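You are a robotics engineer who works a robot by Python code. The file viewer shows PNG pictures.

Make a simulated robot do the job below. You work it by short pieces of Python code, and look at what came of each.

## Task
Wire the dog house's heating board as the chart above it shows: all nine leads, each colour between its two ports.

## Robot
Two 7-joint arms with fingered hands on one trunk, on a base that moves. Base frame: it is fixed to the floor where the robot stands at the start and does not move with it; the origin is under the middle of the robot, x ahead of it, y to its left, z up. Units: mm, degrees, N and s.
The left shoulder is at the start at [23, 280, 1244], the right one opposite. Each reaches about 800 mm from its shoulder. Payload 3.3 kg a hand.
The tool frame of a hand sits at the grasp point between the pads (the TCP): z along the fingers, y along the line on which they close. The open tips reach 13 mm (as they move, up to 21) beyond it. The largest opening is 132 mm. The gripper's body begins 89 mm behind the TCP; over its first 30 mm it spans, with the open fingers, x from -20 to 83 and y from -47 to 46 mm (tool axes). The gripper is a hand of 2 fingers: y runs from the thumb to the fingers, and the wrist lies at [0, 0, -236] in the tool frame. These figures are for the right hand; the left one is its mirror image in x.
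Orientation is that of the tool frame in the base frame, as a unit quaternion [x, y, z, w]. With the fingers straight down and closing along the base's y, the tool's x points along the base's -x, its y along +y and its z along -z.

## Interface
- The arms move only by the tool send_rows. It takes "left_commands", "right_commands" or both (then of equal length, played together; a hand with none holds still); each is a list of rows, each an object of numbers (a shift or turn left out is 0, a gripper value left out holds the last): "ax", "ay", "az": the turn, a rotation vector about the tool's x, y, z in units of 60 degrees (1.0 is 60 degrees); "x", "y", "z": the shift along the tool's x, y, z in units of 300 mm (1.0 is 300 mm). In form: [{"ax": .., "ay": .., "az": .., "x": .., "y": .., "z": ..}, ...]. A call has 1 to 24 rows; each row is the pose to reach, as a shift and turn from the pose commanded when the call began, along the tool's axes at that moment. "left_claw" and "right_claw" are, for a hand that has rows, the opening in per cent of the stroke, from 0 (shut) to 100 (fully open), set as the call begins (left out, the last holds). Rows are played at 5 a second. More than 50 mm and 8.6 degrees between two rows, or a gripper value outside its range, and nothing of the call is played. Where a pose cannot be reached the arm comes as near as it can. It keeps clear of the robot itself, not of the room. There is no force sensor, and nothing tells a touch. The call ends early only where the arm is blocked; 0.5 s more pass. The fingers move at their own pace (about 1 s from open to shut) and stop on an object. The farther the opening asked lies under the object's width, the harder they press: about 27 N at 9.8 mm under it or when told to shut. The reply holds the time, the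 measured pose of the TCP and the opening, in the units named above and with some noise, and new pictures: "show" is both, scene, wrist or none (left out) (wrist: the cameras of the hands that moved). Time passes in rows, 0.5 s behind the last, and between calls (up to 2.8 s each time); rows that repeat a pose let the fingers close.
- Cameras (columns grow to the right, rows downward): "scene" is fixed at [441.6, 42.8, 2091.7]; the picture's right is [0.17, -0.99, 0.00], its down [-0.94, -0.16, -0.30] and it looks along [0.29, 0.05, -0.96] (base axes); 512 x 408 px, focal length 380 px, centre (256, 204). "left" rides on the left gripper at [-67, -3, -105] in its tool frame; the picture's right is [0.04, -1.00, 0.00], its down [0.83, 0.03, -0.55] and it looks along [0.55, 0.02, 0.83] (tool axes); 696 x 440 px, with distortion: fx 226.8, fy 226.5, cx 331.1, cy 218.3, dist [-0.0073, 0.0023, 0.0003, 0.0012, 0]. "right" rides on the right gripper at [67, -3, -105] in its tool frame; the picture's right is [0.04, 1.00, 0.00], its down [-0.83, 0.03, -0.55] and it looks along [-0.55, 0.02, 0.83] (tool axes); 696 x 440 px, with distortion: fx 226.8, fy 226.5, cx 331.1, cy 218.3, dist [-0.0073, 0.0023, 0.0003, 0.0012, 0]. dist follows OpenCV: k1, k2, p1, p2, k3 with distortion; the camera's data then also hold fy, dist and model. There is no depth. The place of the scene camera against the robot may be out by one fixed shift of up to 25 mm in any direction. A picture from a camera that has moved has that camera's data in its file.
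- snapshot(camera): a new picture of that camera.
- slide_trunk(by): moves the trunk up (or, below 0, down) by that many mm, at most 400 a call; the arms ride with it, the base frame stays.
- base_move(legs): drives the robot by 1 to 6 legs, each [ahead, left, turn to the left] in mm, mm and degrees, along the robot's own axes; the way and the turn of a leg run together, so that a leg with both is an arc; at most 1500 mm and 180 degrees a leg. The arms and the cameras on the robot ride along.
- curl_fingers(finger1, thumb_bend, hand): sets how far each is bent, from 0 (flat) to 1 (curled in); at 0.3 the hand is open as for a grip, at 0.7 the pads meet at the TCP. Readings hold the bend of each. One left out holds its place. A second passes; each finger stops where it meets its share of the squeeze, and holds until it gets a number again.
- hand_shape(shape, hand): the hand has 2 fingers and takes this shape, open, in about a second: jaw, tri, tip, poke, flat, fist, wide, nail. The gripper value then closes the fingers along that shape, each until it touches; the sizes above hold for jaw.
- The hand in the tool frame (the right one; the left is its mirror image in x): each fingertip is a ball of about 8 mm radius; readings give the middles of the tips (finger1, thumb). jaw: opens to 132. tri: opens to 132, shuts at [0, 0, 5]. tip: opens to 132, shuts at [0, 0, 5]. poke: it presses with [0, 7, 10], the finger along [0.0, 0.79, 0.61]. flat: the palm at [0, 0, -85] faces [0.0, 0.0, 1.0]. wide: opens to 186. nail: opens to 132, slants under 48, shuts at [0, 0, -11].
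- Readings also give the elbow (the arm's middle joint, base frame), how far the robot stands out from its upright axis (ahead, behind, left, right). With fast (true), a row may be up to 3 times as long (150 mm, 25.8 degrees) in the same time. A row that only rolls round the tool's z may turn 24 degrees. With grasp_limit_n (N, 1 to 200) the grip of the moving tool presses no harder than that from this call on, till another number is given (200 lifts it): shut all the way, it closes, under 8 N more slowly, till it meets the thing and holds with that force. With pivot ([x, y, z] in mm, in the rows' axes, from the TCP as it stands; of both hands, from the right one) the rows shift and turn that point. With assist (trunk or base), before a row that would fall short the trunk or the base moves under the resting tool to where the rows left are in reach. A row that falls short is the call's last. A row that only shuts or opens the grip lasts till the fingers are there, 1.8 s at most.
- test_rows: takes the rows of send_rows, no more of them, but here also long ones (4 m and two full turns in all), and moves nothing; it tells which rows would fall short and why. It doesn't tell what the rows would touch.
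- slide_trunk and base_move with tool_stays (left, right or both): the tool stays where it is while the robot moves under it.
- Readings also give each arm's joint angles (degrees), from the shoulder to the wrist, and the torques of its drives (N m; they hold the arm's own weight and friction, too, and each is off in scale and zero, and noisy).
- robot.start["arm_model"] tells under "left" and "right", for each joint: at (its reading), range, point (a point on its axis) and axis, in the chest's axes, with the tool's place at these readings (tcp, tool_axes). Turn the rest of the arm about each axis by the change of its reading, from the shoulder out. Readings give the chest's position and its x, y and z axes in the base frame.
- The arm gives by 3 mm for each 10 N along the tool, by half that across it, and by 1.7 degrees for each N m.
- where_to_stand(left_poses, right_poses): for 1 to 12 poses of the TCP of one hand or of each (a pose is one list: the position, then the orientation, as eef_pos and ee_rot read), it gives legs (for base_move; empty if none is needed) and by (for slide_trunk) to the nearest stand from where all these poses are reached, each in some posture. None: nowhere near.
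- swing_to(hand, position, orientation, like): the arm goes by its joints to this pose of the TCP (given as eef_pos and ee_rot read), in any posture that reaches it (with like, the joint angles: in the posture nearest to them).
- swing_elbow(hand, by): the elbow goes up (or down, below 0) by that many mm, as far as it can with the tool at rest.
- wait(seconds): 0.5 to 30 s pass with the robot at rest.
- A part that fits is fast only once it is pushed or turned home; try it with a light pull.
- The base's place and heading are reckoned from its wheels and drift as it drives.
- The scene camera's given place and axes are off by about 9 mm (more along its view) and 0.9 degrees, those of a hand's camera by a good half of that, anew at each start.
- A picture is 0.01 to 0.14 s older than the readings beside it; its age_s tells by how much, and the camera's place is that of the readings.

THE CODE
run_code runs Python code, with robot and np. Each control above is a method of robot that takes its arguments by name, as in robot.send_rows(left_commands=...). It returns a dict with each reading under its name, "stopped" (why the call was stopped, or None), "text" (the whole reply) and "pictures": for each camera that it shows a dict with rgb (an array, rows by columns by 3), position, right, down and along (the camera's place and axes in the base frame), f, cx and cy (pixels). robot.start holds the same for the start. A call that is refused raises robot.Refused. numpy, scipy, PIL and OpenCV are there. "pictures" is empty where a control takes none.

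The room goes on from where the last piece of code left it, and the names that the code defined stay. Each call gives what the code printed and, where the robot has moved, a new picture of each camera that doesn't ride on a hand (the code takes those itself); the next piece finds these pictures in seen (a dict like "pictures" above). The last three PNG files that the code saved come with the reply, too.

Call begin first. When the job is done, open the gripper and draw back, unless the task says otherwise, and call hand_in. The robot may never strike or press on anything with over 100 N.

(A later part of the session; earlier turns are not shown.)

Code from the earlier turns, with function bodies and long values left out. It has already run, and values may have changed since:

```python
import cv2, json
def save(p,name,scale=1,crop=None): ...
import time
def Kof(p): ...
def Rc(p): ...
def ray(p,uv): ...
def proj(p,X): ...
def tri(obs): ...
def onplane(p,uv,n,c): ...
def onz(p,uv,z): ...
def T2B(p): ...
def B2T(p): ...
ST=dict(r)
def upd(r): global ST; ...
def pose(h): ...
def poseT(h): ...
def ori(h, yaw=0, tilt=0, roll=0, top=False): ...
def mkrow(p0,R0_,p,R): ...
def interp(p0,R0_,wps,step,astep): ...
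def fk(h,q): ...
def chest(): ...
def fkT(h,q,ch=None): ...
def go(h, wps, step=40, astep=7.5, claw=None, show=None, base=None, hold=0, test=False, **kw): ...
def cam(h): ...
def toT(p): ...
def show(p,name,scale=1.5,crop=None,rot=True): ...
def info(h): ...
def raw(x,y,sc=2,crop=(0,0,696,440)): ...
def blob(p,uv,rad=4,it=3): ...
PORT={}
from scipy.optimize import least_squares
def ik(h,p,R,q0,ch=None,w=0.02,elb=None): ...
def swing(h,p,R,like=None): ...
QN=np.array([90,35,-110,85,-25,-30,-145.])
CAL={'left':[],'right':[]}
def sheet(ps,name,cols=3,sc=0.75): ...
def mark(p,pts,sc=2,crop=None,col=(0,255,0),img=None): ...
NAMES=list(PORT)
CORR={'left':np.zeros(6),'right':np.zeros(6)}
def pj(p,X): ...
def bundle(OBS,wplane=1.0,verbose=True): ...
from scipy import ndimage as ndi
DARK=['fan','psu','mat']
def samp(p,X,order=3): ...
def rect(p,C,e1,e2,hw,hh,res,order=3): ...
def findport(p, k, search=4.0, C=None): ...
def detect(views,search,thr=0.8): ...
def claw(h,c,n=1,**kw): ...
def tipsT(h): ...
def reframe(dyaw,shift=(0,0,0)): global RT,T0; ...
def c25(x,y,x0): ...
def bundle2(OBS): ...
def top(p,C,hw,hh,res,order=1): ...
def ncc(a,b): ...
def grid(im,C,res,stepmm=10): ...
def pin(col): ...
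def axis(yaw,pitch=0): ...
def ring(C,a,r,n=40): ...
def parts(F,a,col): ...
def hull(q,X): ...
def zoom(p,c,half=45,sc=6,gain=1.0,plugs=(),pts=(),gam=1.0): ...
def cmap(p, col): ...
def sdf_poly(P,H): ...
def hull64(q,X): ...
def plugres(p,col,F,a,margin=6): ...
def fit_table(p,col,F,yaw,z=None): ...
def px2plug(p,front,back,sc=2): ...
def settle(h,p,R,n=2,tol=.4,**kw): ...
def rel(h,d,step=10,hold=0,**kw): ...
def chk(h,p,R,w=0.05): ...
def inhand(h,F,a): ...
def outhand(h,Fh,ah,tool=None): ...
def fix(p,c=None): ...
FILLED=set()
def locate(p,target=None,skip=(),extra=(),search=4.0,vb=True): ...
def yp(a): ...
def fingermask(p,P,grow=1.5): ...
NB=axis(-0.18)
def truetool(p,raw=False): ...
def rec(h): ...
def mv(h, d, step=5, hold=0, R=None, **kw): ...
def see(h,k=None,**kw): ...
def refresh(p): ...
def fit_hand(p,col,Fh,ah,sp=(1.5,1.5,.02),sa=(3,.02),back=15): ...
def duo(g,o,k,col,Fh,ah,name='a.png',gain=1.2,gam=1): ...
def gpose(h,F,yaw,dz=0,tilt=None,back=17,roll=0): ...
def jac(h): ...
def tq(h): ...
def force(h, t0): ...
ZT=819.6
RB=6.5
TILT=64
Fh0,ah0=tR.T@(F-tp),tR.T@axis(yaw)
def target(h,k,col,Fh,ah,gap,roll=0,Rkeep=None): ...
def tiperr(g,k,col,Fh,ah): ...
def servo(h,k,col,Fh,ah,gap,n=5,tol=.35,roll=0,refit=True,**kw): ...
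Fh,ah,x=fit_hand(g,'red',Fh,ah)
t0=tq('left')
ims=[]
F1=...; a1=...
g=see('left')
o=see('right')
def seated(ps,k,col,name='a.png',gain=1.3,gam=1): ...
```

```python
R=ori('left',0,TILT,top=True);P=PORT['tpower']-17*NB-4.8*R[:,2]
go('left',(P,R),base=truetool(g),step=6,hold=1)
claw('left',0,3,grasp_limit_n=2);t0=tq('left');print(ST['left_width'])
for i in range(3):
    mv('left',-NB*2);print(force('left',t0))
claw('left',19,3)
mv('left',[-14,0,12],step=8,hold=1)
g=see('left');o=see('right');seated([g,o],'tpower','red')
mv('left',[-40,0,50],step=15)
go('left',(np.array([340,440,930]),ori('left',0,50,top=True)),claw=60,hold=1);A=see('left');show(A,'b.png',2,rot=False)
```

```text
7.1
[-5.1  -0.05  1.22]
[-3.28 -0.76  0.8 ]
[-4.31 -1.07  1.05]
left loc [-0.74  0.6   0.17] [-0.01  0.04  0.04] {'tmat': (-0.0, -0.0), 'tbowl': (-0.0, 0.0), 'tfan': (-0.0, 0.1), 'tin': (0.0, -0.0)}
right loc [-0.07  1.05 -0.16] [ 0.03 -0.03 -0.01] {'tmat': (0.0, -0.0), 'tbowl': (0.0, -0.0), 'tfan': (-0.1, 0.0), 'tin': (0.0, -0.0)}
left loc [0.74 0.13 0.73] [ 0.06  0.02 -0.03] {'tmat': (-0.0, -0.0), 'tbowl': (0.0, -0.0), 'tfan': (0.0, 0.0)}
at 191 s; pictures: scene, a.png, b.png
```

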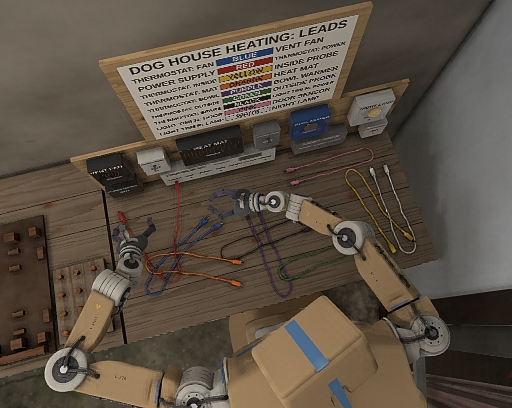

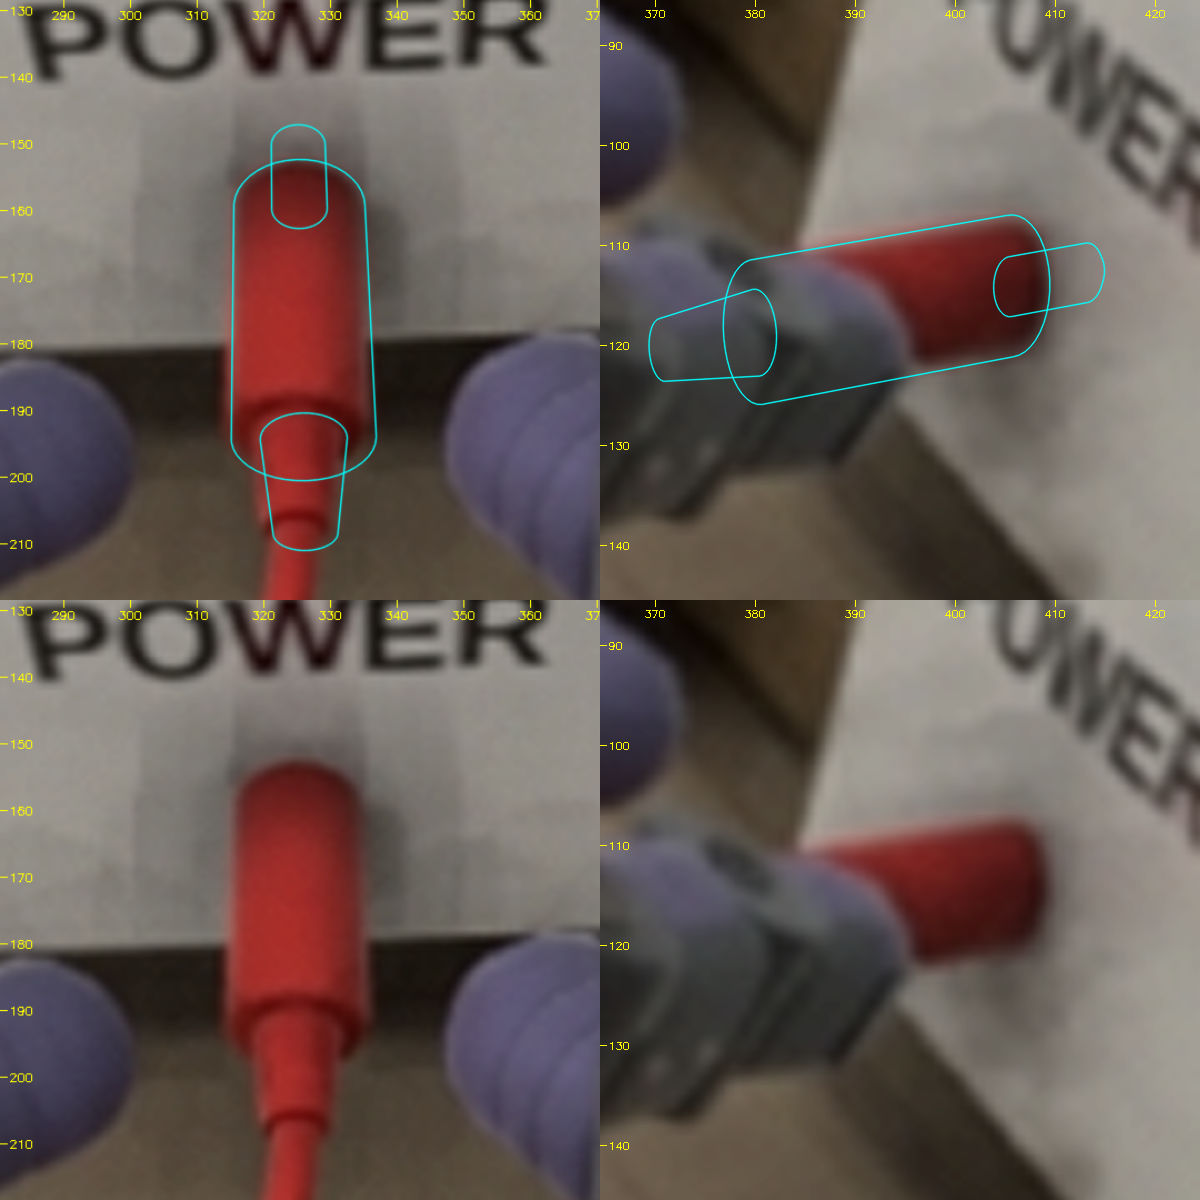

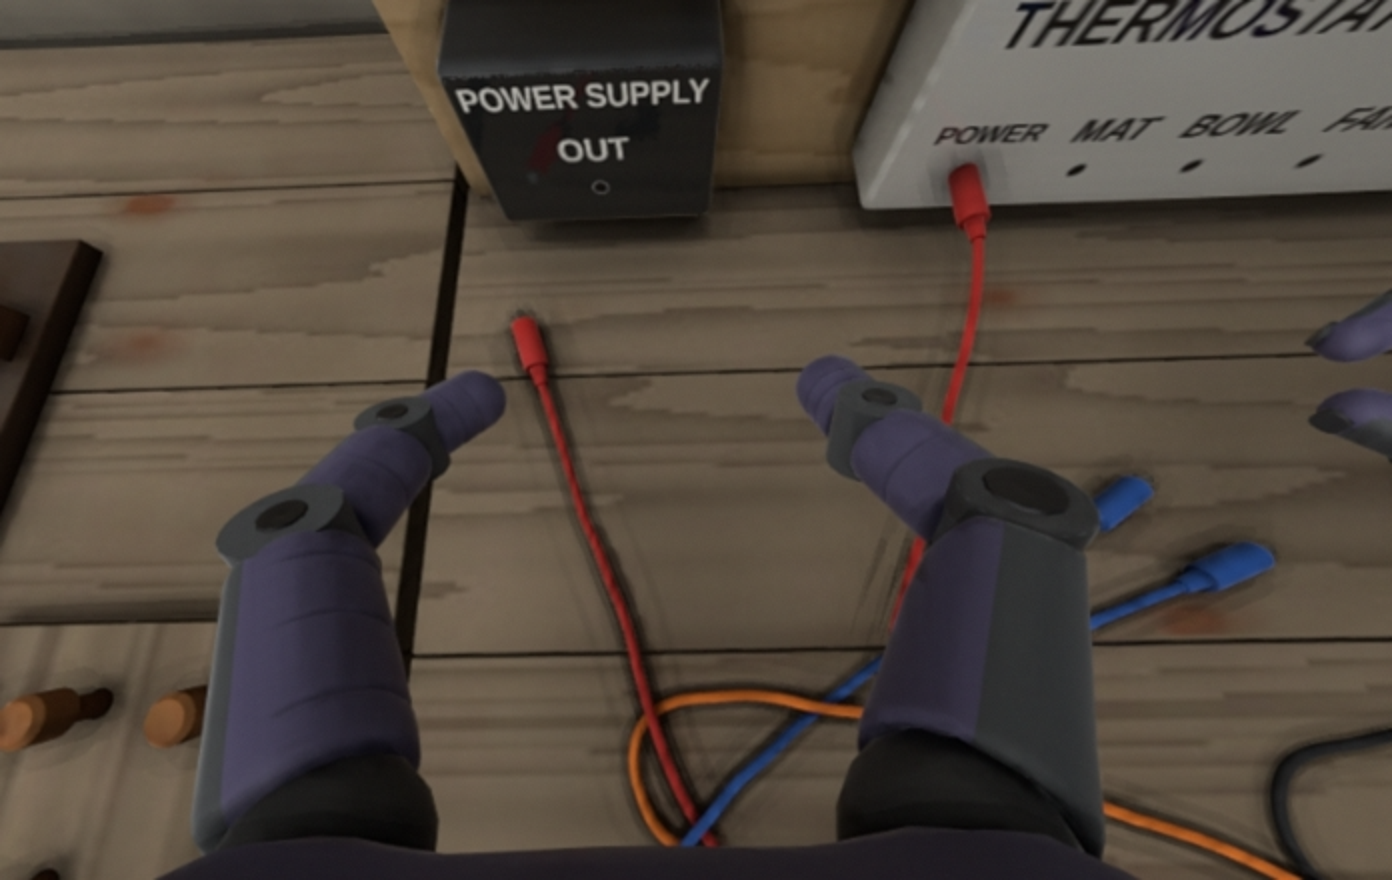

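```python
def emargin(e=None):
    e=B2T(ST['right_elbow']) if e is None else e
    return e[1]-(-503-0.39*(e[0]+29))
REF=[]
go('right',[(np.array([320,60,960]),ori('right',40,70,top=True)),(np.array([350,-60,1000]),ori('right',0,80,top=True))],claw=100,hold=2);info('right');REF.append(see('right'))
for P in([370,-200,1000],[380,-290,1000],[400,-300,900],[400,-100,900]):
    go('right',(np.array(P),ori('right',-10 if P[1]<-250 else 0,80,top=True)),hold=2);info('right');print(emargin());REF.append(see('right'))
go('left',(np.array([370,440,1000]),ori('left',0,80,top=True)),claw=100,hold=2);REF.append(see('left'))
for P in([370,280,1000],[370,130,1000],[380,150,910],[390,400,910]):
    go('left',(np.array(P),ori('left',0,80,top=True)),hold=2);REF.append(see('left'))
def face(p,v,z,hw,hh,res,order=1):
    return rect(fix(p),[477.83+0.00323*v,v,z],[-.00323,-1,0],[0,0,-1],hw,hh,res,order)
def gridf(im,v,z,res,st=20):
    im=np.clip(im,0,255).astype(np.uint8).copy();H,W=im.shape[:2];v0=v+(W-1)/2*res;z0=z+(H-1)/2*res
    for t in np.arange(np.ceil((v0-W*res)/st)*st,v0,st):
        x=int(round((v0-t)/res));cv2.line(im,(x,0),(x,8),(255,255,0),1);cv2.putText(im,'%d'%t,(x-14,20),0,.33,(255,255,0),1)
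    for t in np.arange(np.ceil((z0-H*res)/st)*st,z0,st):
        y=int(round((z0-t)/res));cv2.line(im,(0,y),(8,y),(255,255,0),1);cv2.putText(im,'%d'%t,(10,y+4),0,.33,(255,255,0),1)
    return im
sheet([gridf(face(p,p['position'][1],960,150,125,.5)*1.2,p['position'][1],960,.5) for p in REF[:5]],'a.png',3,1)
sheet([gridf(face(p,p['position'][1],960,150,125,.5)*1.2,p['position'][1],960,.5) for p in REF[5:]],'b.png',3,1)
```

```text
right p [ 351.71  -59.18 1000.8 ] z [ 0.98  0.01 -0.17] w 130.4 q [83.1, 16.9, -90.1, 108.2, -40.0, -89.5, -140.2] elb [  96.31 -314.55 1089.9 ]
right loc [-0.34  0.15 -0.27] [-0.07  0.05  0.09] {'outprobe': (0.1, -0.0), 'bowl': (-0.1, 0.0), 'lamp': (-0.0, 0.1), 'tbowl': (0.1, 0.0), 'tin': (-0.2, 0.0), 'tout': (-0.1, -0.0), 'tspare': (-0.1, -0.0), 'lpower': (-0.1, -0.0), 'ldoor': (0.4, -0.1)}
right p [ 366.83 -200.32  997.3 ] z [ 0.98 -0.   -0.17] w 130.4 q [121.5, 22.5, -145.2, 118.3, -18.3, -72.9, -112.7] elb [  60.22 -353.14 1250.3 ]
184.65069225840818
right loc [-0.67  0.07  0.43] [-0.01 -0.08 -0.04] {'outprobe': (0.2, 0.1), 'bowl': (-0.1, -0.0), 'lamp': (0.2, -0.0), 'tin': (-0.1, 0.0), 'lpower': (-0.0, -0.0), 'llamp': (0.0, 0.0), 'ldoor': (-0.1, -0.0), 'door': (-0.1, -0.0)}
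right p [ 381.66 -289.88  999.4 ] z [ 0.97 -0.17 -0.18] w 130.4 q [121.6, 32.0, -145.8, 115.1, -20.5, -70.8, -114.9] elb [  39.77 -396.46 1243.1 ]
133.35562862141154
right loc [-1.45 -0.03  0.08] [ 0.   -0.06 -0.02] {'bowl': (-0.0, 0.0), 'lamp': (0.2, 0.0), 'tout': (-0.0, 0.0), 'tspare': (-0.0, 0.0), 'lpower': (0.1, 0.0), 'llamp': (-0.1, -0.1), 'ldoor': (-0.0, -0.0), 'door': (-0.1, -0.0)}
right p [ 401.27 -297.74  898.2 ] z [ 0.97 -0.17 -0.17] w 130.4 q [94.4, 32.9, -147.0, 96.2, 37.6, -68.4, -163.9] elb [  62.89 -399.77 1133.  ]
139.0677906975671
right loc [-0.25  0.16  0.61] [0.01 0.   0.04] {'lpower': (0.0, 0.0), 'llamp': (-0.0, -0.0), 'ldoor': (-0.0, 0.0), 'door': (0.0, 0.0)}
right p [ 398.22 -101.75  900.5 ] z [ 0.99 -0.   -0.17] w 130.4 q [91.5, 12.2, -134.0, 92.7, 14.3, -76.7, -151.4] elb [ 100.42 -299.06 1115.3 ]
254.41522057688672
right loc [-1.02  0.7   0.18] [-0.02 -0.03 -0.06] {'tfan': (0.1, 0.1), 'tin': (-0.1, -0.0), 'tout': (0.0, -0.0), 'tspare': (-0.1, -0.0), 'lpower': (-0.0, -0.1), 'llamp': (-0.0, 0.1), 'ldoor': (0.1, -0.0), 'door': (-0.1, 0.0)}
left loc [-0.1  -0.65 -0.1 ] [ 0.03 -0.02  0.02] {'fan': (0.0, 0.0), 'inprobe': (0.0, -0.0), 'mat': (0.0, -0.0), 'tbowl': (-0.0, 0.0), 'tfan': (-0.1, 0.0)}
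left loc [-1.17  0.17  0.5 ] [-0.03  0.01  0.02] {'inprobe': (-0.0, -0.0), 'mat': (-0.0, 0.0), 'tmat': (-0.0, 0.0), 'tbowl': (-0.1, 0.0), 'tfan': (0.3, -0.0), 'tout': (-0.1, 0.0)}
left loc [0.06 0.25 0.11] [ 0.04 -0.06 -0.04] {'inprobe': (0.0, 0.0), 'outprobe': (0.1, 0.0), 'bowl': (-0.0, 0.0), 'tmat': (-0.0, -0.0), 'tbowl': (0.0, 0.0), 'tfan': (-0.0, 0.0), 'tin': (-0.0, 0.0), 'tout': (-0.1, 0.0), 'lpower': (0.0, -0.1)}
left loc [ 0.11  0.26 -0.07] [-0.   -0.01 -0.01] {'tmat': (-0.0, -0.0), 'tbowl': (0.0, -0.0), 'tfan': (0.0, 0.0), 'tin': (0.0, 0.0), 'tout': (-0.0, 0.0), 'tspare': (-0.1, 0.0), 'lpower': (0.0, -0.0)}
left loc [-0.55 -0.59  0.5 ] [ 0.01 -0.01 -0.  ] {'psu': (-0.0, -0.0), 'tmat': (-0.0, 0.0), 'tbowl': (0.0, 0.0), 'tfan': (0.0, 0.1), 'tin': (0.0, -0.0), 'tout': (0.0, -0.0), 'tspare': (-0.0, -0.0)}
at 208 s; pictures: scene, a.png, b.png
```

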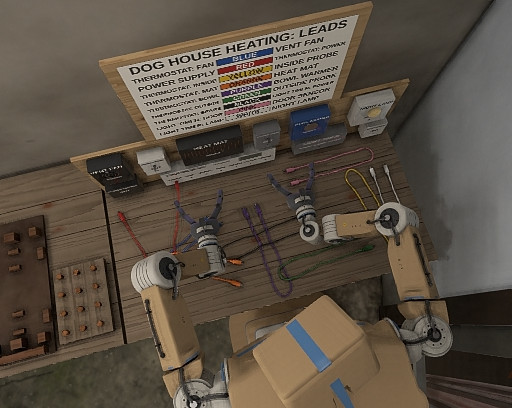

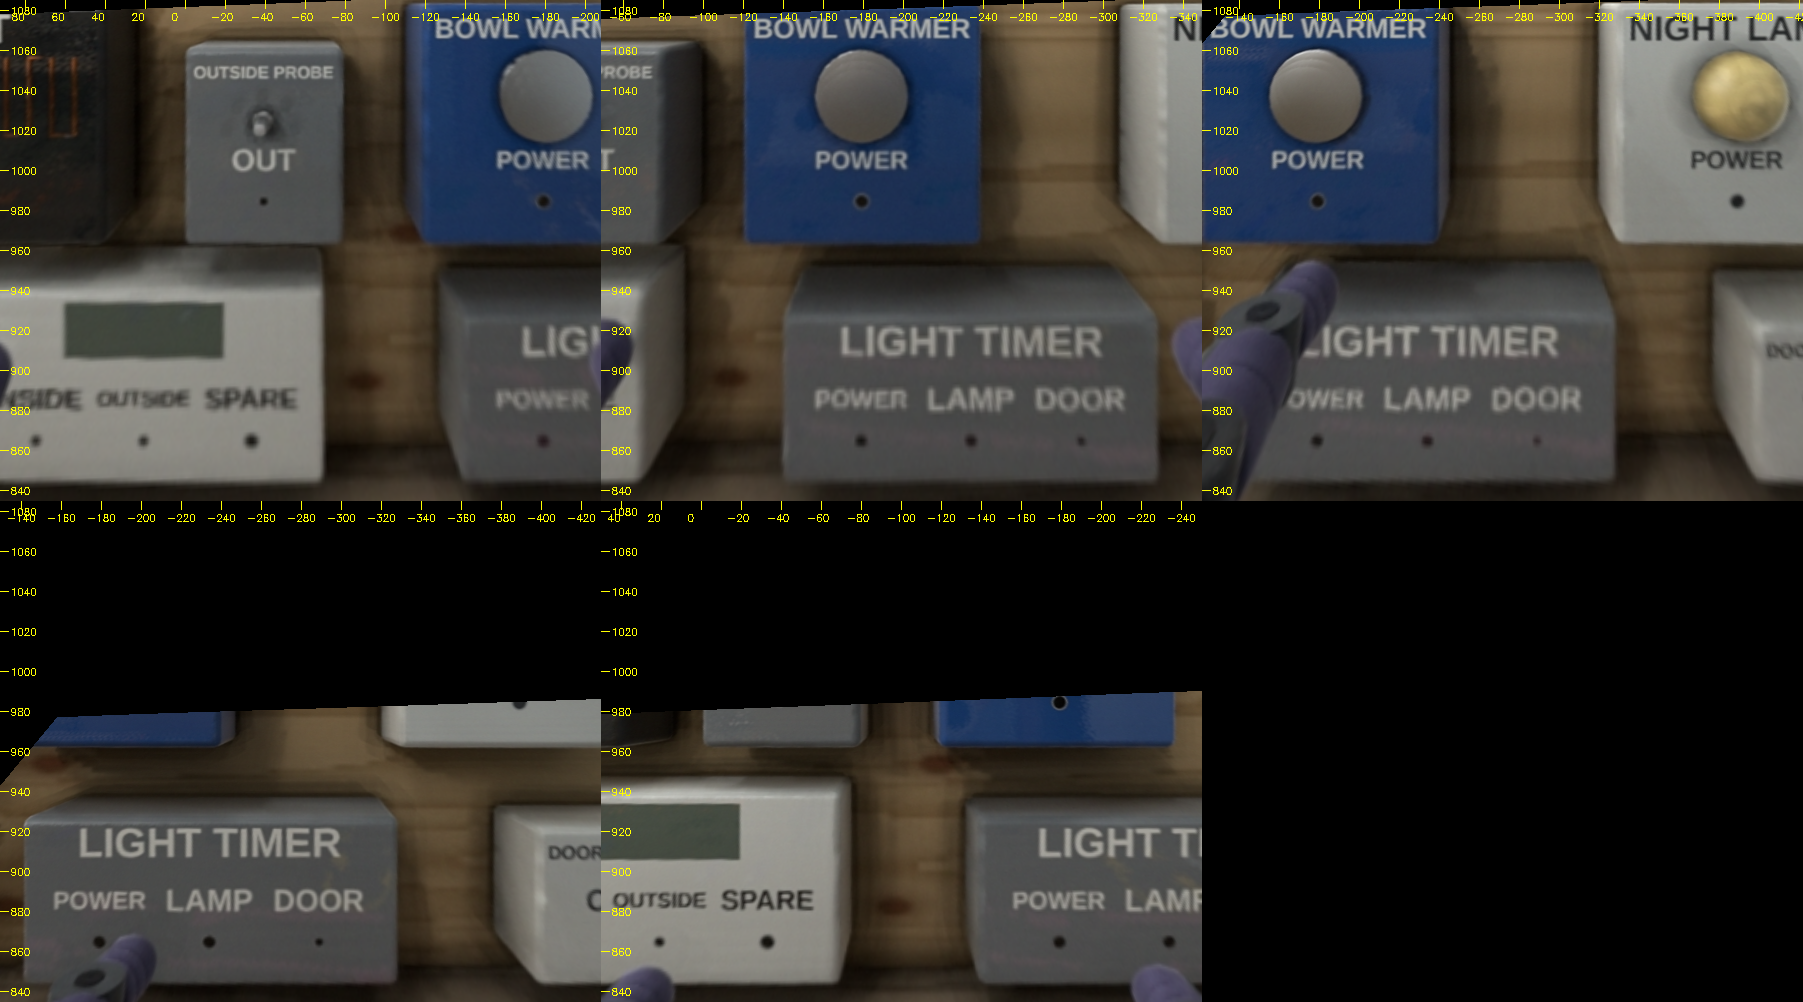

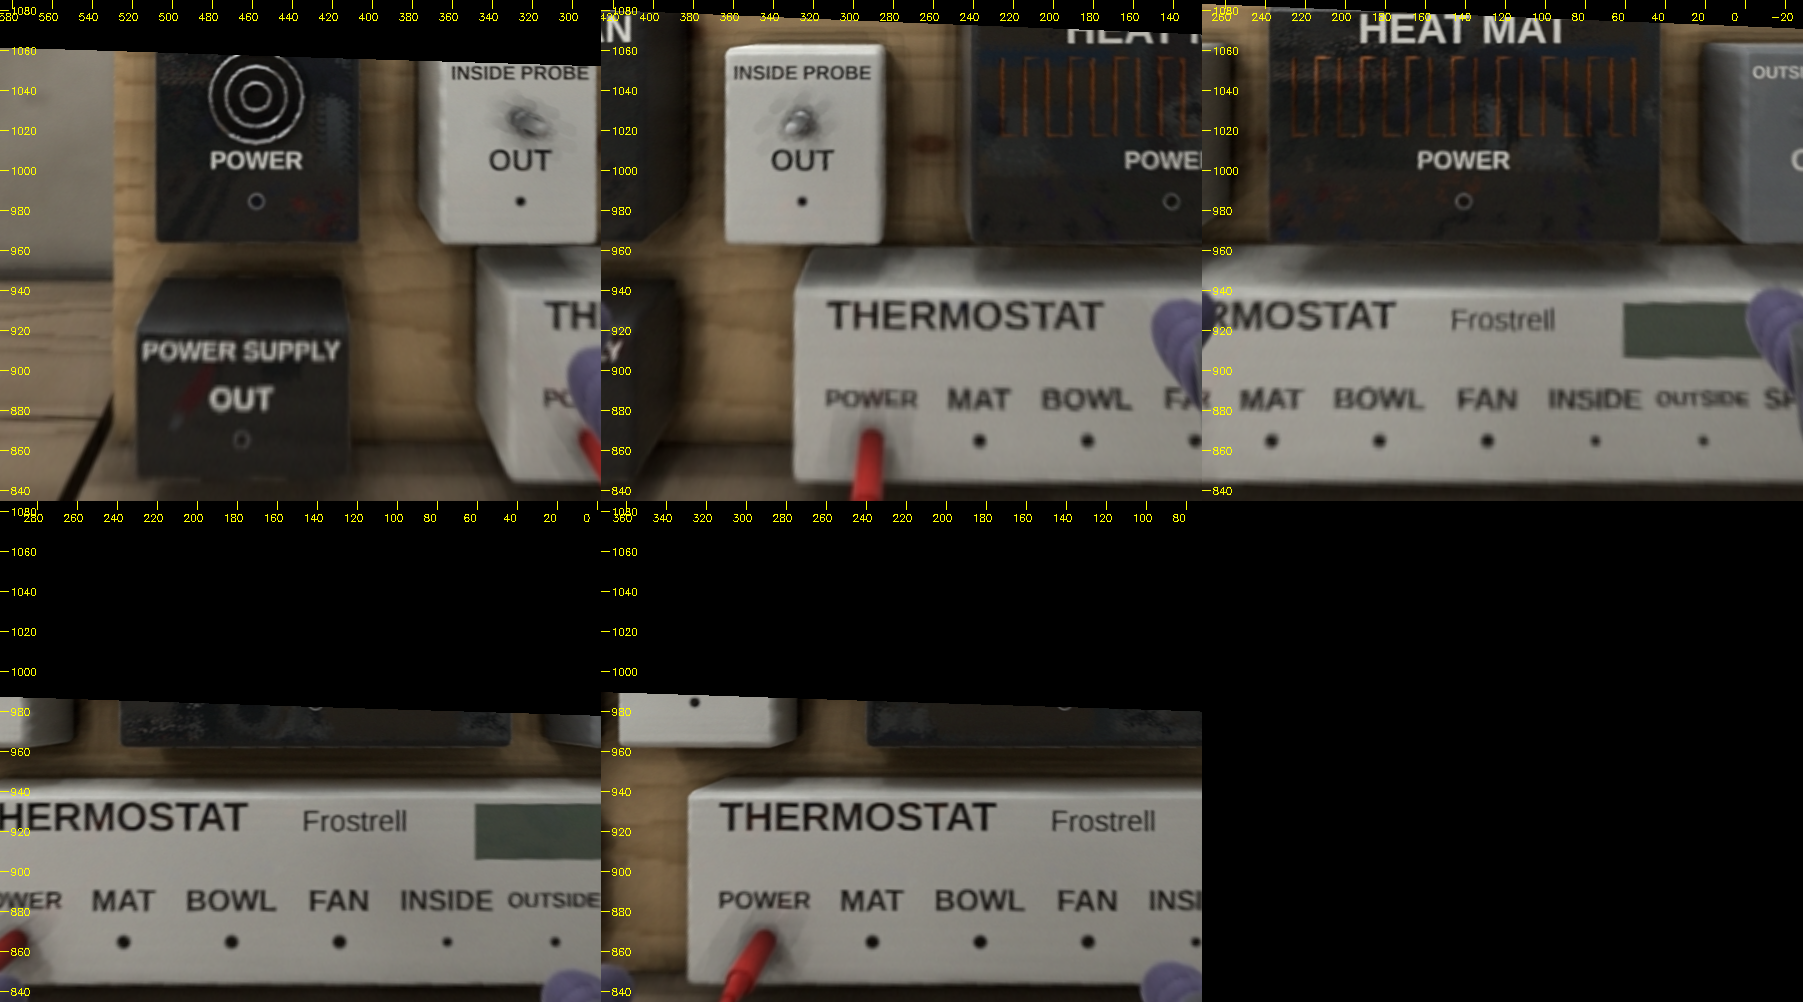

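```python
info('left');print(ST['text'][:600])
def FP(v,z): return np.array([477.83+0.00323*v,v,z])
spots=[]
for k in NAMES:
    v,z=PORT[k][1:]
    offs=(-8,8) if k in('psu','door','inprobe','outprobe','tmat','tfan') else (-13,13)
    spots+=[(v+d,z+21,9.5,7.5) for d in offs]
spots+=[(v,927,11,9) for v in (303,275,247,219,191)]+[(v,925,11,8) for v in(137,111)]+[(60,932,6,5),(60,907,6,6),(-19,932,6,5),(-19,907,6,6)]
spots+=[(v,914.5,11,9) for v in(-180,-207,-234,-261,-288)]+[(v,909.5,11,7) for v in(503,478,453,428)]+[(v,909.5,9,6) for v in(-415,-438,-461)]
spots+=[(v,1049,10,6) for v in(349,326,303,-16,-39,-62)]+[(v,1071,11,8) for v in(180,154,128,102,-137,-165,-193,-221,-347,-375,-403,-431,495,470,445,420)]
RES=.3
def foot(q,X):
    a=pj(q,np.array([X,X+[0,1,0],X+[0,0,1]]));return 1/np.linalg.norm(a[1]-a[0]),1/np.linalg.norm(a[2]-a[0])
def handmask(p):
    # own fingers and palm, coarse
    m=np.zeros((440,696),np.uint8);q=fix(p,CORR[p['h']]);tp,R=p['tool']
    for T in p['tips']:
        y=(T-tp)@R[:,1];sg=np.sign(y);y=abs(y);pts=[(y,5,9),(min(y+17,y*.6+36),-10,14),(min(y+36,y*.45+44),-36,17),(36,-80,18)]
        for (y0,z0,r0),(y1,z1,r1) in zip(pts,pts[1:]):
            for t in np.linspace(0,1,8):
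                X=tp+R@np.array([0,sg*(y0+t*(y1-y0)),z0+t*(z1-z0)]);d=(X-q['position'])@q['along'];cv2.circle(m,tuple(int(u) for u in pj(q,X)),int((r0+t*(r1-r0))*227/d+2),1,-1)
    m[408:]=1;return m
def visible(p,q,X,hw,hh):
    if (X-q['position'])@q['along']<25:return False
    C=np.array([X+[0,a*hw,b*hh] for a in(-1,0,1) for b in(-1,0,1)]);uv=pj(q,C)
    if uv[:,0].min()<2 or uv[:,0].max()>693 or uv[:,1].min()<2 or uv[:,1].max()>437:return False
    if 'hm' not in p:p['hm']=handmask(p)
    return not p['hm'][uv[:,1].astype(int),uv[:,0].astype(int)].any()
for p in CAL['left']+CAL['right']:
    if 'tips' not in p:p['tips']=p['tool'][0]+np.array([[0,74,5],[0,-75,5]])@p['tool'][1].T
cands=REF+[A]+[CAL['left'][i] for i in(1,2,6,7,9)]+[CAL['right'][i] for i in(1,2,6,7)]
FILLED.clear()
for p in cands[len(REF)+1:]:print(len(locate(p,vb=False)),end=' ')
FILLED.add('tpower')
FEAT=[]
for v,z,hw,hh in spots:
    X=FP(v,z);best=None
    for p in cands:
        q=fix(p)
        if visible(p,q,X,hw+1,hh+1):
            f=foot(q,X);s=np.hypot(*f)
            if best is None or s<best[0]:best=(s,p,f)
    if best and best[0]<1.9:FEAT.append(dict(X=X,hw=hw,hh=hh,f=best[2],t=face(best[1],v,z,hw,hh,RES,3).mean(2).astype(np.float32)))
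    else:print('none',v,z)
def tile(ts,w=90,h=66,cols=20):
    ims=[]
    for t in ts:
        im=np.zeros((h,w,3),np.uint8);im[:t.shape[0],:t.shape[1]]=np.clip(t*1.3,0,255)[...,None];ims.append(im)
    return ims
sheet(tile([f['t'] for f in FEAT]),'a.png',18,1);print(len(FEAT))
```

```text
left p [381.18 226.28 908.4 ] z [ 0.99 -0.   -0.17] w 131.1 q [104.9, 10.9, -146.4, 105.5, -30.6, -80.6, -94.3] elb [ 114.86  344.85 1181.1 ]
clock: 208.5
left_eef_pos: [790.7, 324.2, 908.4]
left_ee_rot: [-0.163, 0.747, 0.135, 0.63]
left_width: 131.1
left_shape: jaw
left_bend: [0.3, 0.31]
left_fingertips: [[0.2, 73.7, 4.8], [-0.1, -73.5, 5.5]]
left_joint angles: [104.9, 10.9, -146.4, 105.5, -30.6, -80.6, -94.3]
left_joint torques: [12.56, 0.52, 3.14, -1.05, 0.04, -0.82, -0.05]
left_elbow: [499.2, 321.4, 1181.1]
left hand out of reach, approached as far as the arm can: row 3 (row 3: joint 3 at its end (1 is at the shoulder); short by 33.0 mm and 0.0 degrees)
right_eef_pos: [942.8, 32.1, 900.5]
right_ee_rot: [0.746, 0.162, 0.632, -0.1
7 8 8 5 7 7 10 8 5 none 180 1071
none 154 1071
none 128 1071
none 102 1071
none 495 1071
none 445 1071
none 420 1071
74
at 208 s; pictures: a.png
```

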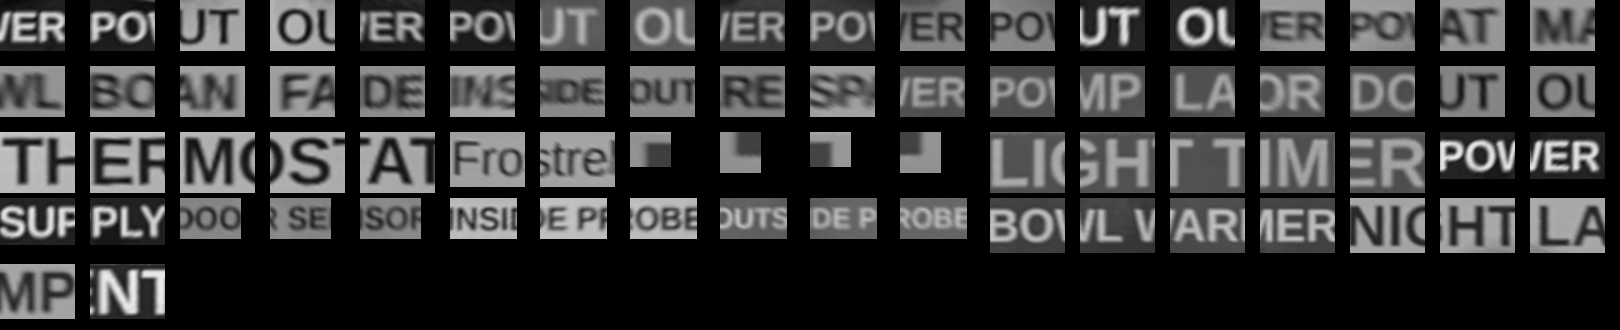

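```python
def upd(r):
    for k,v in r.items():
        if k!='pictures': ST[k]=v
    for ln in r.get('text','').split('\n'):
        if 'out of reach' in ln or 'short by' in ln:
            print('SHORT:',ln);r['stopped']=r.get('stopped') or 'short'
    if r.get('stopped') and r['stopped']!='short': print('STOPPED:',r['stopped'])
    return r
def peak(m):
    j,i=np.unravel_index(m.argmax(),m.shape)
    if min(i,j)==0 or i==m.shape[1]-1 or j==m.shape[0]-1:return None
    return i+.5*(m[j,i-1]-m[j,i+1])/(m[j,i-1]-2*m[j,i]+m[j,i+1])-(m.shape[1]-1)/2,j+.5*(m[j-1,i]-m[j+1,i])/(m[j-1,i]-2*m[j,i]+m[j+1,i])-(m.shape[0]-1)/2,m.max()
def grey(p):
    if 'g' not in p:p['g']=ndi.spline_filter(p['rgb'].astype(np.float32).mean(2),3)
    return p['g']
def findfeat(p,q,ft,search):
    X=ft['X']
    if np.linalg.norm(X-q['position'])>330 or not visible(p,q,X,ft['hw'],ft['hh']):return None
    f=foot(q,X)
    if max(f)>2.6:return None
    n=round(search/RES);H,W=ft['t'].shape;a=(np.arange(W+2*n)-(W+2*n-1)/2)*RES;b=(np.arange(H+2*n)-(H+2*n-1)/2)*RES
    uv=pj(q,(X+a[None,:,None]*np.array([-.00323,-1,0])+b[:,None,None]*np.array([0,0,-1.])).reshape(-1,3))
    im=ndi.map_coordinates(grey(p),[uv[:,1],uv[:,0]],order=3,prefilter=False,mode='nearest').reshape(len(b),len(a)).astype(np.float32)
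    s=[.8*np.sqrt(max(f[i]**2-ft['f'][i]**2,0))/RES for i in(1,0)]
    k=peak(cv2.matchTemplate(im,ndi.gaussian_filter(ft['t'],s),cv2.TM_CCOEFF_NORMED))
    if k is None or k[2]<.86:return None
    Y=X+np.array([0,-k[0]*RES,-k[1]*RES]);return pj(q,Y),Y
def locate(p,target=None,skip=(),search=4.0,vb=True,sp=.7):
    p.pop('d',None)
    for it in range(2):
        q=fix(p);O=[];sr=search if it==0 else 1.5
        for k in NAMES:
            if k in FILLED or k in skip or np.linalg.norm(PORT[k]-q['position'])>380 or not visible(p,q,PORT[k],3,3):continue
            f=findport(q,k,sr)
            if f and f[1]>(.8 if k not in DARK else .6):O.append((k,PORT[k],f[0],2. if k==target else 1,f[2]))
        for i,ft in enumerate(FEAT):
            f=findfeat(p,q,ft,sr)
            if f:O.append((i,ft['X'],f[0],.8,f[1]))
        if len(O)<2:
            if vb:print('no fix')
            p.pop('d',None);p['n']=0;return []
        X=np.array([o[1] for o in O]);U=np.array([o[2] for o in O]);W=np.array([o[3] for o in O])[:,None]
        r=lambda d:(pj(fix(p,CORR[p['h']]+d),X).reshape(-1,2)-U)
        s=least_squares(lambda d:np.r_[(r(d)*W/.15).ravel(),d/np.array([sp,sp,sp,.1,.1,.1])],np.zeros(6),loss='soft_l1',f_scale=1.5);p['d']=s.x
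    p['n']=len(O);e=r(s.x)
    if vb:print(p['h'],'loc',Rc(p)@s.x[:3],s.x[3:],'n',len(O),'rms %.2f'%np.sqrt((e**2).mean()),[(o[0],ee.round(2)) for o,ee in zip(O,e) if o[0]==target])
    return O
t=time.time()
allv=REF+[A]+CAL['left']+CAL['right']
for rnd in range(2):
    acc={}
    for p in allv:
        O=locate(p,vb=(rnd==1 and any(p is x for x in REF)))
        q=fix(p)
        for o in O:
            Y=onplane(q,o[2],[1,-.00323,0],477.83);acc.setdefault(o[0],[]).append((Y-o[1],1/np.hypot(*foot(q,o[1]))**2))
    for k,L in acc.items():
        d=np.average([l[0] for l in L],0,[l[1] for l in L])
        if isinstance(k,str):
            PORT[k]=PORT[k]+d
            if rnd==1:print(k,len(L),d,PORT[k])
        else:FEAT[k]['X']=FEAT[k]['X']+d
print(time.time()-t)
```

```text
right loc [-1.06  0.21 -0.53] [0.06 0.02 0.09] n 31 rms 0.11 []
right loc [-1.13 -0.39  0.34] [ 0.06 -0.18 -0.11] n 33 rms 0.12 []
right loc [-1.4   0.14  0.09] [-0.03 -0.04 -0.02] n 27 rms 0.07 []
right loc [-0.5   0.2   0.74] [0.02 0.02 0.04] n 19 rms 0.06 []
right loc [-1.72  0.85 -0.06] [ 0.14 -0.01 -0.04] n 31 rms 0.13 []
left loc [-0.42 -0.89  0.23] [-0.04 -0.08 -0.  ] n 15 rms 0.09 []
left loc [-1.09  0.29  0.68] [-0.08  0.03  0.02] n 26 rms 0.09 []
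left loc [-0.13  0.63  0.02] [ 0.07 -0.02 -0.03] n 36 rms 0.09 []
left loc [-0.26  0.39 -0.03] [ 0.05 -0.01 -0.01] n 31 rms 0.08 []
left loc [-0.74 -0.3   0.49] [ 0.03  0.04 -0.01] n 34 rms 0.09 []
outprobe 8 [ 0.    0.09 -0.02] [477.7  -38.84 984.41]
bowl 11 [0.   0.02 0.01] [ 477.25 -179.13  984.53]
tin 16 [ 0.    0.04 -0.02] [478.07  75.25 864.69]
tout 15 [-0.   -0.01 -0.03] [477.9   21.16 864.69]
tspare 15 [-0.   -0.04 -0.03] [477.72 -32.86 864.68]
lpower 11 [ 0.    0.03 -0.01] [ 477.25 -178.81  864.63]
lamp 5 [-0.   -0.04  0.01] [ 476.57 -389.06  984.49]
llamp 11 [ 0.    0.02 -0.01] [ 477.07 -233.82  864.64]
ldoor 10 [-0.   -0.01 -0.01] [ 476.9  -288.89  864.59]
door 6 [-0.   -0.01 -0.  ] [ 476.41 -438.67  864.67]
tfan 15 [ 0.    0.04 -0.02] [478.25 129.2  864.75]
inprobe 9 [ 0.    0.04 -0.  ] [478.88 325.84 984.44]
tmat 14 [-0.   -0.03 -0.01] [478.6  237.04 864.63]
tbowl 15 [-0.   -0.03 -0.  ] [478.42 183.05 864.62]
mat 3 [0.   0.02 0.01] [478.29 141.13 984.54]
33.436076164245605
at 208 s; pictures: none, as the robot has not moved
```

```python
def ringfind(p,k,search=4):
    im=face(p,PORT[k][1],PORT[k][2],6+search,6+search,.2,3).mean(2).astype(np.float32)
    yy,xx=np.mgrid[-25:26,-25:26]*.2;d=np.hypot(xx,yy);t=ndi.gaussian_filter(1.*((d>2.9)&(d<3.7))-.25*(d<2.9),2.5).astype(np.float32)
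    kk=peak(cv2.matchTemplate(im,t,cv2.TM_CCOEFF_NORMED))
    return (None if kk is None else (-kk[0]*.2,-kk[1]*.2,kk[2])),im
ims=[]
for k in('psu','fan','mat'):
    L=[]
    for p in allv:
        q=fix(p)
        if p['n']>5 and np.linalg.norm(PORT[k]-q['position'])<260 and visible(p,q,PORT[k],5,5):
            r_,im=ringfind(p,k);ims.append(np.repeat(np.clip(im*2.5,0,255).astype(np.uint8)[...,None],3,2))
            print(k,np.round(r_,2) if r_ else None,np.round(foot(q,PORT[k]),2))
            if r_ and r_[2]>.6:L.append(r_)
    L=np.array(L);PORT[k]=FP(PORT[k][1]+np.median(L[:,0]),PORT[k][2]+np.median(L[:,1]));print(k,PORT[k])
sheet(ims,'a.png',8,2)
```

```text
psu [-0.03 -0.03  0.9 ] [0.98 1.19]
psu [-0.02 -0.14  0.93] [0.74 1.02]
psu [479.33 465.57 864.63]
fan [ 0.11 -0.    0.92] [0.87 0.87]
fan [ 0.22 -0.04  0.91] [0.79 0.67]
fan [479.31 457.9  984.48]
mat [-0.07 -0.04  0.91] [0.89 0.83]
mat [0.04 0.01 0.91] [0.91 0.94]
mat [0.15 0.03 0.93] [0.69 0.51]
mat [-0.05  0.05  0.92] [0.63 0.48]
mat [-0.24 -0.07  0.9 ] [0.78 0.64]
mat [-0.04 -0.06  0.92] [0.68 0.67]
mat [478.29 141.08 984.52]
at 208 s; pictures: a.png
```

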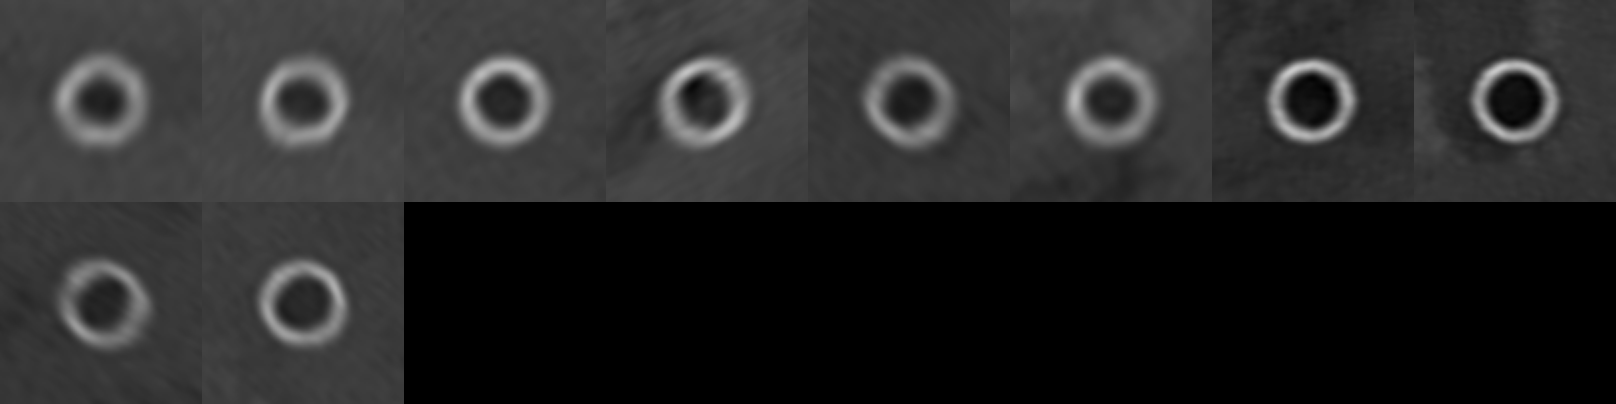

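```python
BACK=19
def gpose(h,F,yaw,dz=0,tilt=None,back=None,roll=0):
    R=ori(h,yaw,tilt or TILT,roll,top=True);G=np.array(F,float)-(back or BACK)*axis(yaw);G[2]=ZT+9.15+dz
    return G-4.8*R[:,2],R
def sols(h,p,R,ch=None,vb=True):
    out=[]
    for q0 in([90,35,-110,85,-25,-30,-145],[130,20,-130,110,-40,-30,-100],[30,10,-10,100,-30,-80,150],[60,60,-60,100,-30,-60,-170],[40,30,20,100,0,-60,100],[110,100,-130,100,20,-20,-160],[-20,130,30,110,-60,20,-120],[120,0,-140,80,-20,20,100]):
        q,e,pts,m=ik(h,np.array(p,float),R,np.array(q0,float),ch,w=0.03)
        if e<1.5 and not any(np.abs(q-o[0]).max()<12 for o in out):
            out.append((q,pts[3],m))
            if vb:print('  ',q.round(0),'elb',pts[3].round(0),'margin',round(m),'wall %.0f'%emargin(pts[3]) if h=='right' else '')
    return out
def swingq(h,p,R,q0=QN):
    q,e,pts,m=ik(h,np.array(p,float),R,np.array(q0,float),w=0.03);print('plan',q.round(0),round(e,1),pts[3].round(0),round(m))
    assert e<3
    if h=='right':assert emargin(pts[3])>35
    return swing(h,np.array(p,float),R,q)
W={}
def look_plug(h,col,name='a.png',gain=1.3):
    g=see(h,vb=False);F,yaw,e=fit_table(g,col,W['F'],W['yaw']);print('plug',F,round(yaw,1),'res %.2f'%e,'n',g['n']);W.update(F=F,yaw=yaw,g=g)
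    if name:sheet([zoom(g,pj(fix(g),F-12*axis(yaw)),55,6,gain,[(F,axis(yaw),col)],g['tips']),cv2.resize(np.clip(g['rgb']*gain,0,255).astype(np.uint8),(1044,660),interpolation=cv2.INTER_CUBIC)[:,192:852]],name,2,1)
    return g
def hover(h,col,F,yaw,dz=16,cl=20,**kw):
    W.update(h=h,col=col,F=np.array([F[0],F[1],ZT+RB]),yaw=yaw,kw=kw)
    r=go(h,gpose(h,W['F'],yaw,dz,**kw),claw=cl,step=18,astep=6,hold=2);info(h)
    return look_plug(h,col)
def grab(force_n=13,lift=14,refit=True):
    h,col,kw=W['h'],W['col'],W['kw']
    go(h,gpose(h,W['F'],W['yaw'],4,**kw),base=truetool(W['g']),step=7,hold=1)
    if refit:
        g=look_plug(h,col,None)
        P,R=gpose(h,W['F'],W['yaw'],2,**kw);go(h,(P,R),base=truetool(g),step=7,hold=1)
    t0=tq(h);n=0
    for i in range(7):
        mv(h,[0,0,-1.3]);f=force(h,t0);n+=1
        if f[2]<-3.5:break
    g=see(h,vb=False);tp,tR=truetool(g);print('touch',n,f,'ball height',(tp+4.8*tR[:,2])[2]-ZT,'n',g['n'])
    mv(h,[0,0,.6],claw=0,hold=4,grasp_limit_n=force_n)
    g=see(h,vb=False);tp,tR=truetool(g);hb=(tp+4.8*tR[:,2])[2]-ZT
    z=ZT+RB if g['n']>8 else ZT+hb-9.15+RB
    F,yaw,e=fit_table(g,col,W['F'],W['yaw'],z);W.update(Fh=tR.T@(F-tp),ah=tR.T@axis(yaw),g1=g,F=F,yaw=yaw)
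    print('held',W['Fh'],W['ah'],'w',ST[h+'_width'],'ball',round(hb,2),'res %.2f'%e)
    i1=zoom(g,np.array([325,200]),50,6,1.4,[(F,axis(yaw),col)])
    mv(h,[0,0,lift],hold=1);g=see(h,vb=False);W['g']=g
    sheet([i1,zoom(g,np.array([325,200]),50,6,1.4,[(*outhand(None,W['Fh'],W['ah'],truetool(g)),col)]),zoom(g,np.array([325,200]),50,6,1.4)],'a.png',3,1)
F,yaw,e=fit_table(A,'red',*px2plug(A,(524,322),(536,366)));print(F,yaw)
sols('left',*gpose('left',F,yaw,0));sols('left',*target('left','psu','red',Fh0,ah0,0))
go('right',(np.array([330,-100,960]),ori('right',0,60,top=True)),claw=10)
mv('left',[-30,0,50],step=25)
swingq('left',*gpose('left',F,yaw,110))
hover('left','red',F,yaw)
```

```text
[428.2  512.37 826.1 ] 18.2491156079524
   [  83.   55. -122.   85.    4.  -45. -154.] elb [  14.  532. 1103.] margin 18 
   [ 20.  28.  -5.  85.   1. -43. 121.] elb [-65. 442. 908.] margin 51 
   [  74.   58. -107.   85.    4.  -45. -163.] elb [   1.  537. 1082.] margin 9 
   [ 21.  14.  11.  85.  -0. -43. 101.] elb [-56. 384. 887.] margin 37 
   [ 28.  47. -34.  85.   3. -43. 151.] elb [-55. 508. 965.] margin 21 
   [  89.   55. -122.   77.    5.  -21. -163.] elb [  21.  528. 1118.] margin 9 
   [ 31.  27.   5.  75. -29. -35. 120.] elb [-21. 441. 932.] margin 50 
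   [  81.   57. -108.   77.    1.  -21. -170.] elb [  11.  534. 1100.] margin 2 
   [ 32.  15.  22.  75. -31. -41. 102.] elb [ -8. 394. 918.] margin 38 
   [ 46.  52. -48.  77. -14. -24. 161.] elb [ -19.  524. 1018.] margin 11 
plan [  97.   64. -111.   98.  -22.  -46. -150.] 0.0 [ -12.  556. 1147.] 22
left p [405.26 505.74 940.9 ] z [ 0.85  0.28 -0.44] w 131.1 q [97.4, 64.3, -110.3, 98.9, -23.3, -46.8, -149.5] elb [ -15.42  560.48 1148.6 ]
left p [403.98 504.13 845.7 ] z [ 0.85  0.28 -0.44] w 29.9 q [84.5, 58.4, -118.4, 89.9, 0.9, -46.7, -156.5] elb [   3.94  541.74 1108.  ]
plug [428.21 512.6  826.1 ] 18.5 res 0.09 n 3
at 216 s; pictures: scene, a.png
```

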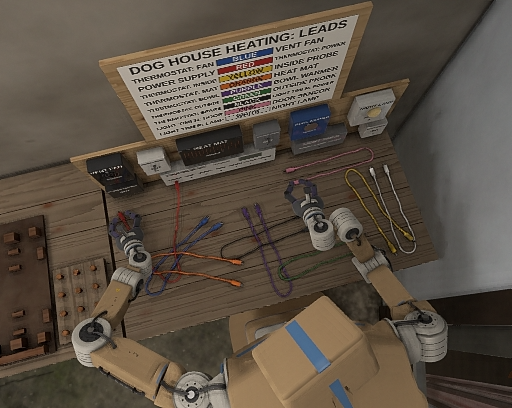

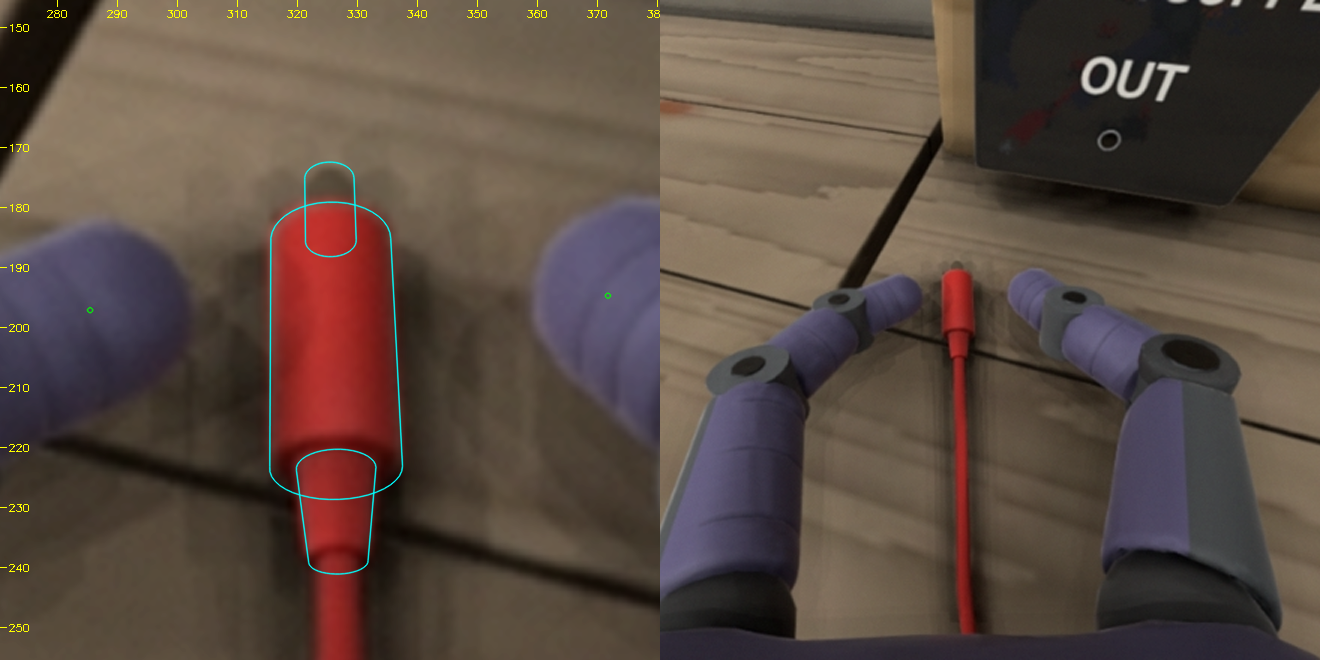

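```python
info('right')
grab()
def carry(k,via=(),gap=14,roll=0,step=14):
    h,col=W['h'],W['col'];W['k']=k
    P,R=target(h,k,col,W['Fh'],W['ah'],gap,roll)
    r=go(h,list(via)+[(P-NB*12,R),(P,R)],step=step,astep=5,hold=1);info(h)
    g=see(h,k);W['g']=g;F1,a1,x=fit_hand(g,col,W['Fh'],W['ah']);print('in-hand change',x)
    if np.abs(x[:2]).max()<1.5 and abs(x[3])<5:W.update(Fh=F1,ah=a1)
    else:print('LARGE CHANGE')
    return r
def align(gap=4,n=5,tol=.35,o=None,gain=1.3,gam=1):
    h,col,k=W['h'],W['col'],W['k'];g=W['g']
    for i in range(n+1):
        e,a=tiperr(g,k,col,W['Fh'],W['ah']);print(' servo',e,a,g['n'])
        if (np.hypot(e[1],e[2])<tol and abs(e[0]+gap)<1.5 and np.abs(a).max()<1) or i==n:break
        P,R=target(h,k,col,W['Fh'],W['ah'],gap,Rkeep=truetool(g)[1]);tp,tR=truetool(g)
        if np.linalg.norm(P-tp)<2:P=tp+.7*(P-tp)
        go(h,(P,R),base=(tp,tR),step=4,astep=2,hold=1)
        g=see(h,None,skip=[k],vb=False)
    W['g']=g
    duo(g,see(o,skip=[k],vb=False) if o else None,k,col,W['Fh'],W['ah'],'b.png',gain,gam)
carry('psu',[(poseT('left')[0]+[-10,-5,20],None)]);align(gain=1.6)
```

```text
right p [329.41 -95.72 962.3 ] z [ 0.86  0.01 -0.51] w 13.0 q [42.9, 0.9, -24.1, 110.3, -74.3, -95.7, -173.4] elb [  22.98 -251.26  938.2 ]
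plug [428.22 512.74 826.1 ] 18.4 res 0.09 n 3
touch 3 [ 0.56  0.15 -3.71] ball height 9.012179758606862 n 0
held [-5.9  -1.52 22.83] [-0.44  0.02  0.9 ] w 17.1 ball 8.42 res 0.10
left p [433.93 468.13 870.7 ] z [ 0.9  -0.02 -0.44] w 12.9 q [88.0, 59.9, -118.8, 84.5, 3.9, -22.8, -167.2] elb [   4.7   546.77 1117.9 ]
left loc [-0.1  -1.14  0.5 ] [ 0.01 -0.02 -0.  ] n 8 rms 0.05 [('psu', array([-0.07,  0.  ]))]
in-hand change [ 1.02  0.74 -0.01 -0.91 -0.  ]
 servo [-13.06  -0.11   1.37] [-0.76  0.05] 8
 servo [-3.47  0.59 -0.32] [-0.29 -0.05] 7
 servo [-3.59  0.47 -0.2 ] [-0.26 -0.05] 7
 servo [-3.98 -0.87  0.57] [-0.26  0.09] 7
 servo [-3.94 -0.64  0.65] [-0.26  0.1 ] 7
 servo [-3.97  0.85 -0.73] [ 0.19 -0.01] 7
tip-port [-3.97  0.85 -0.73] yaw,pitch [ 0.19 -0.01]
at 227 s; pictures: scene, a.png, b.png
```

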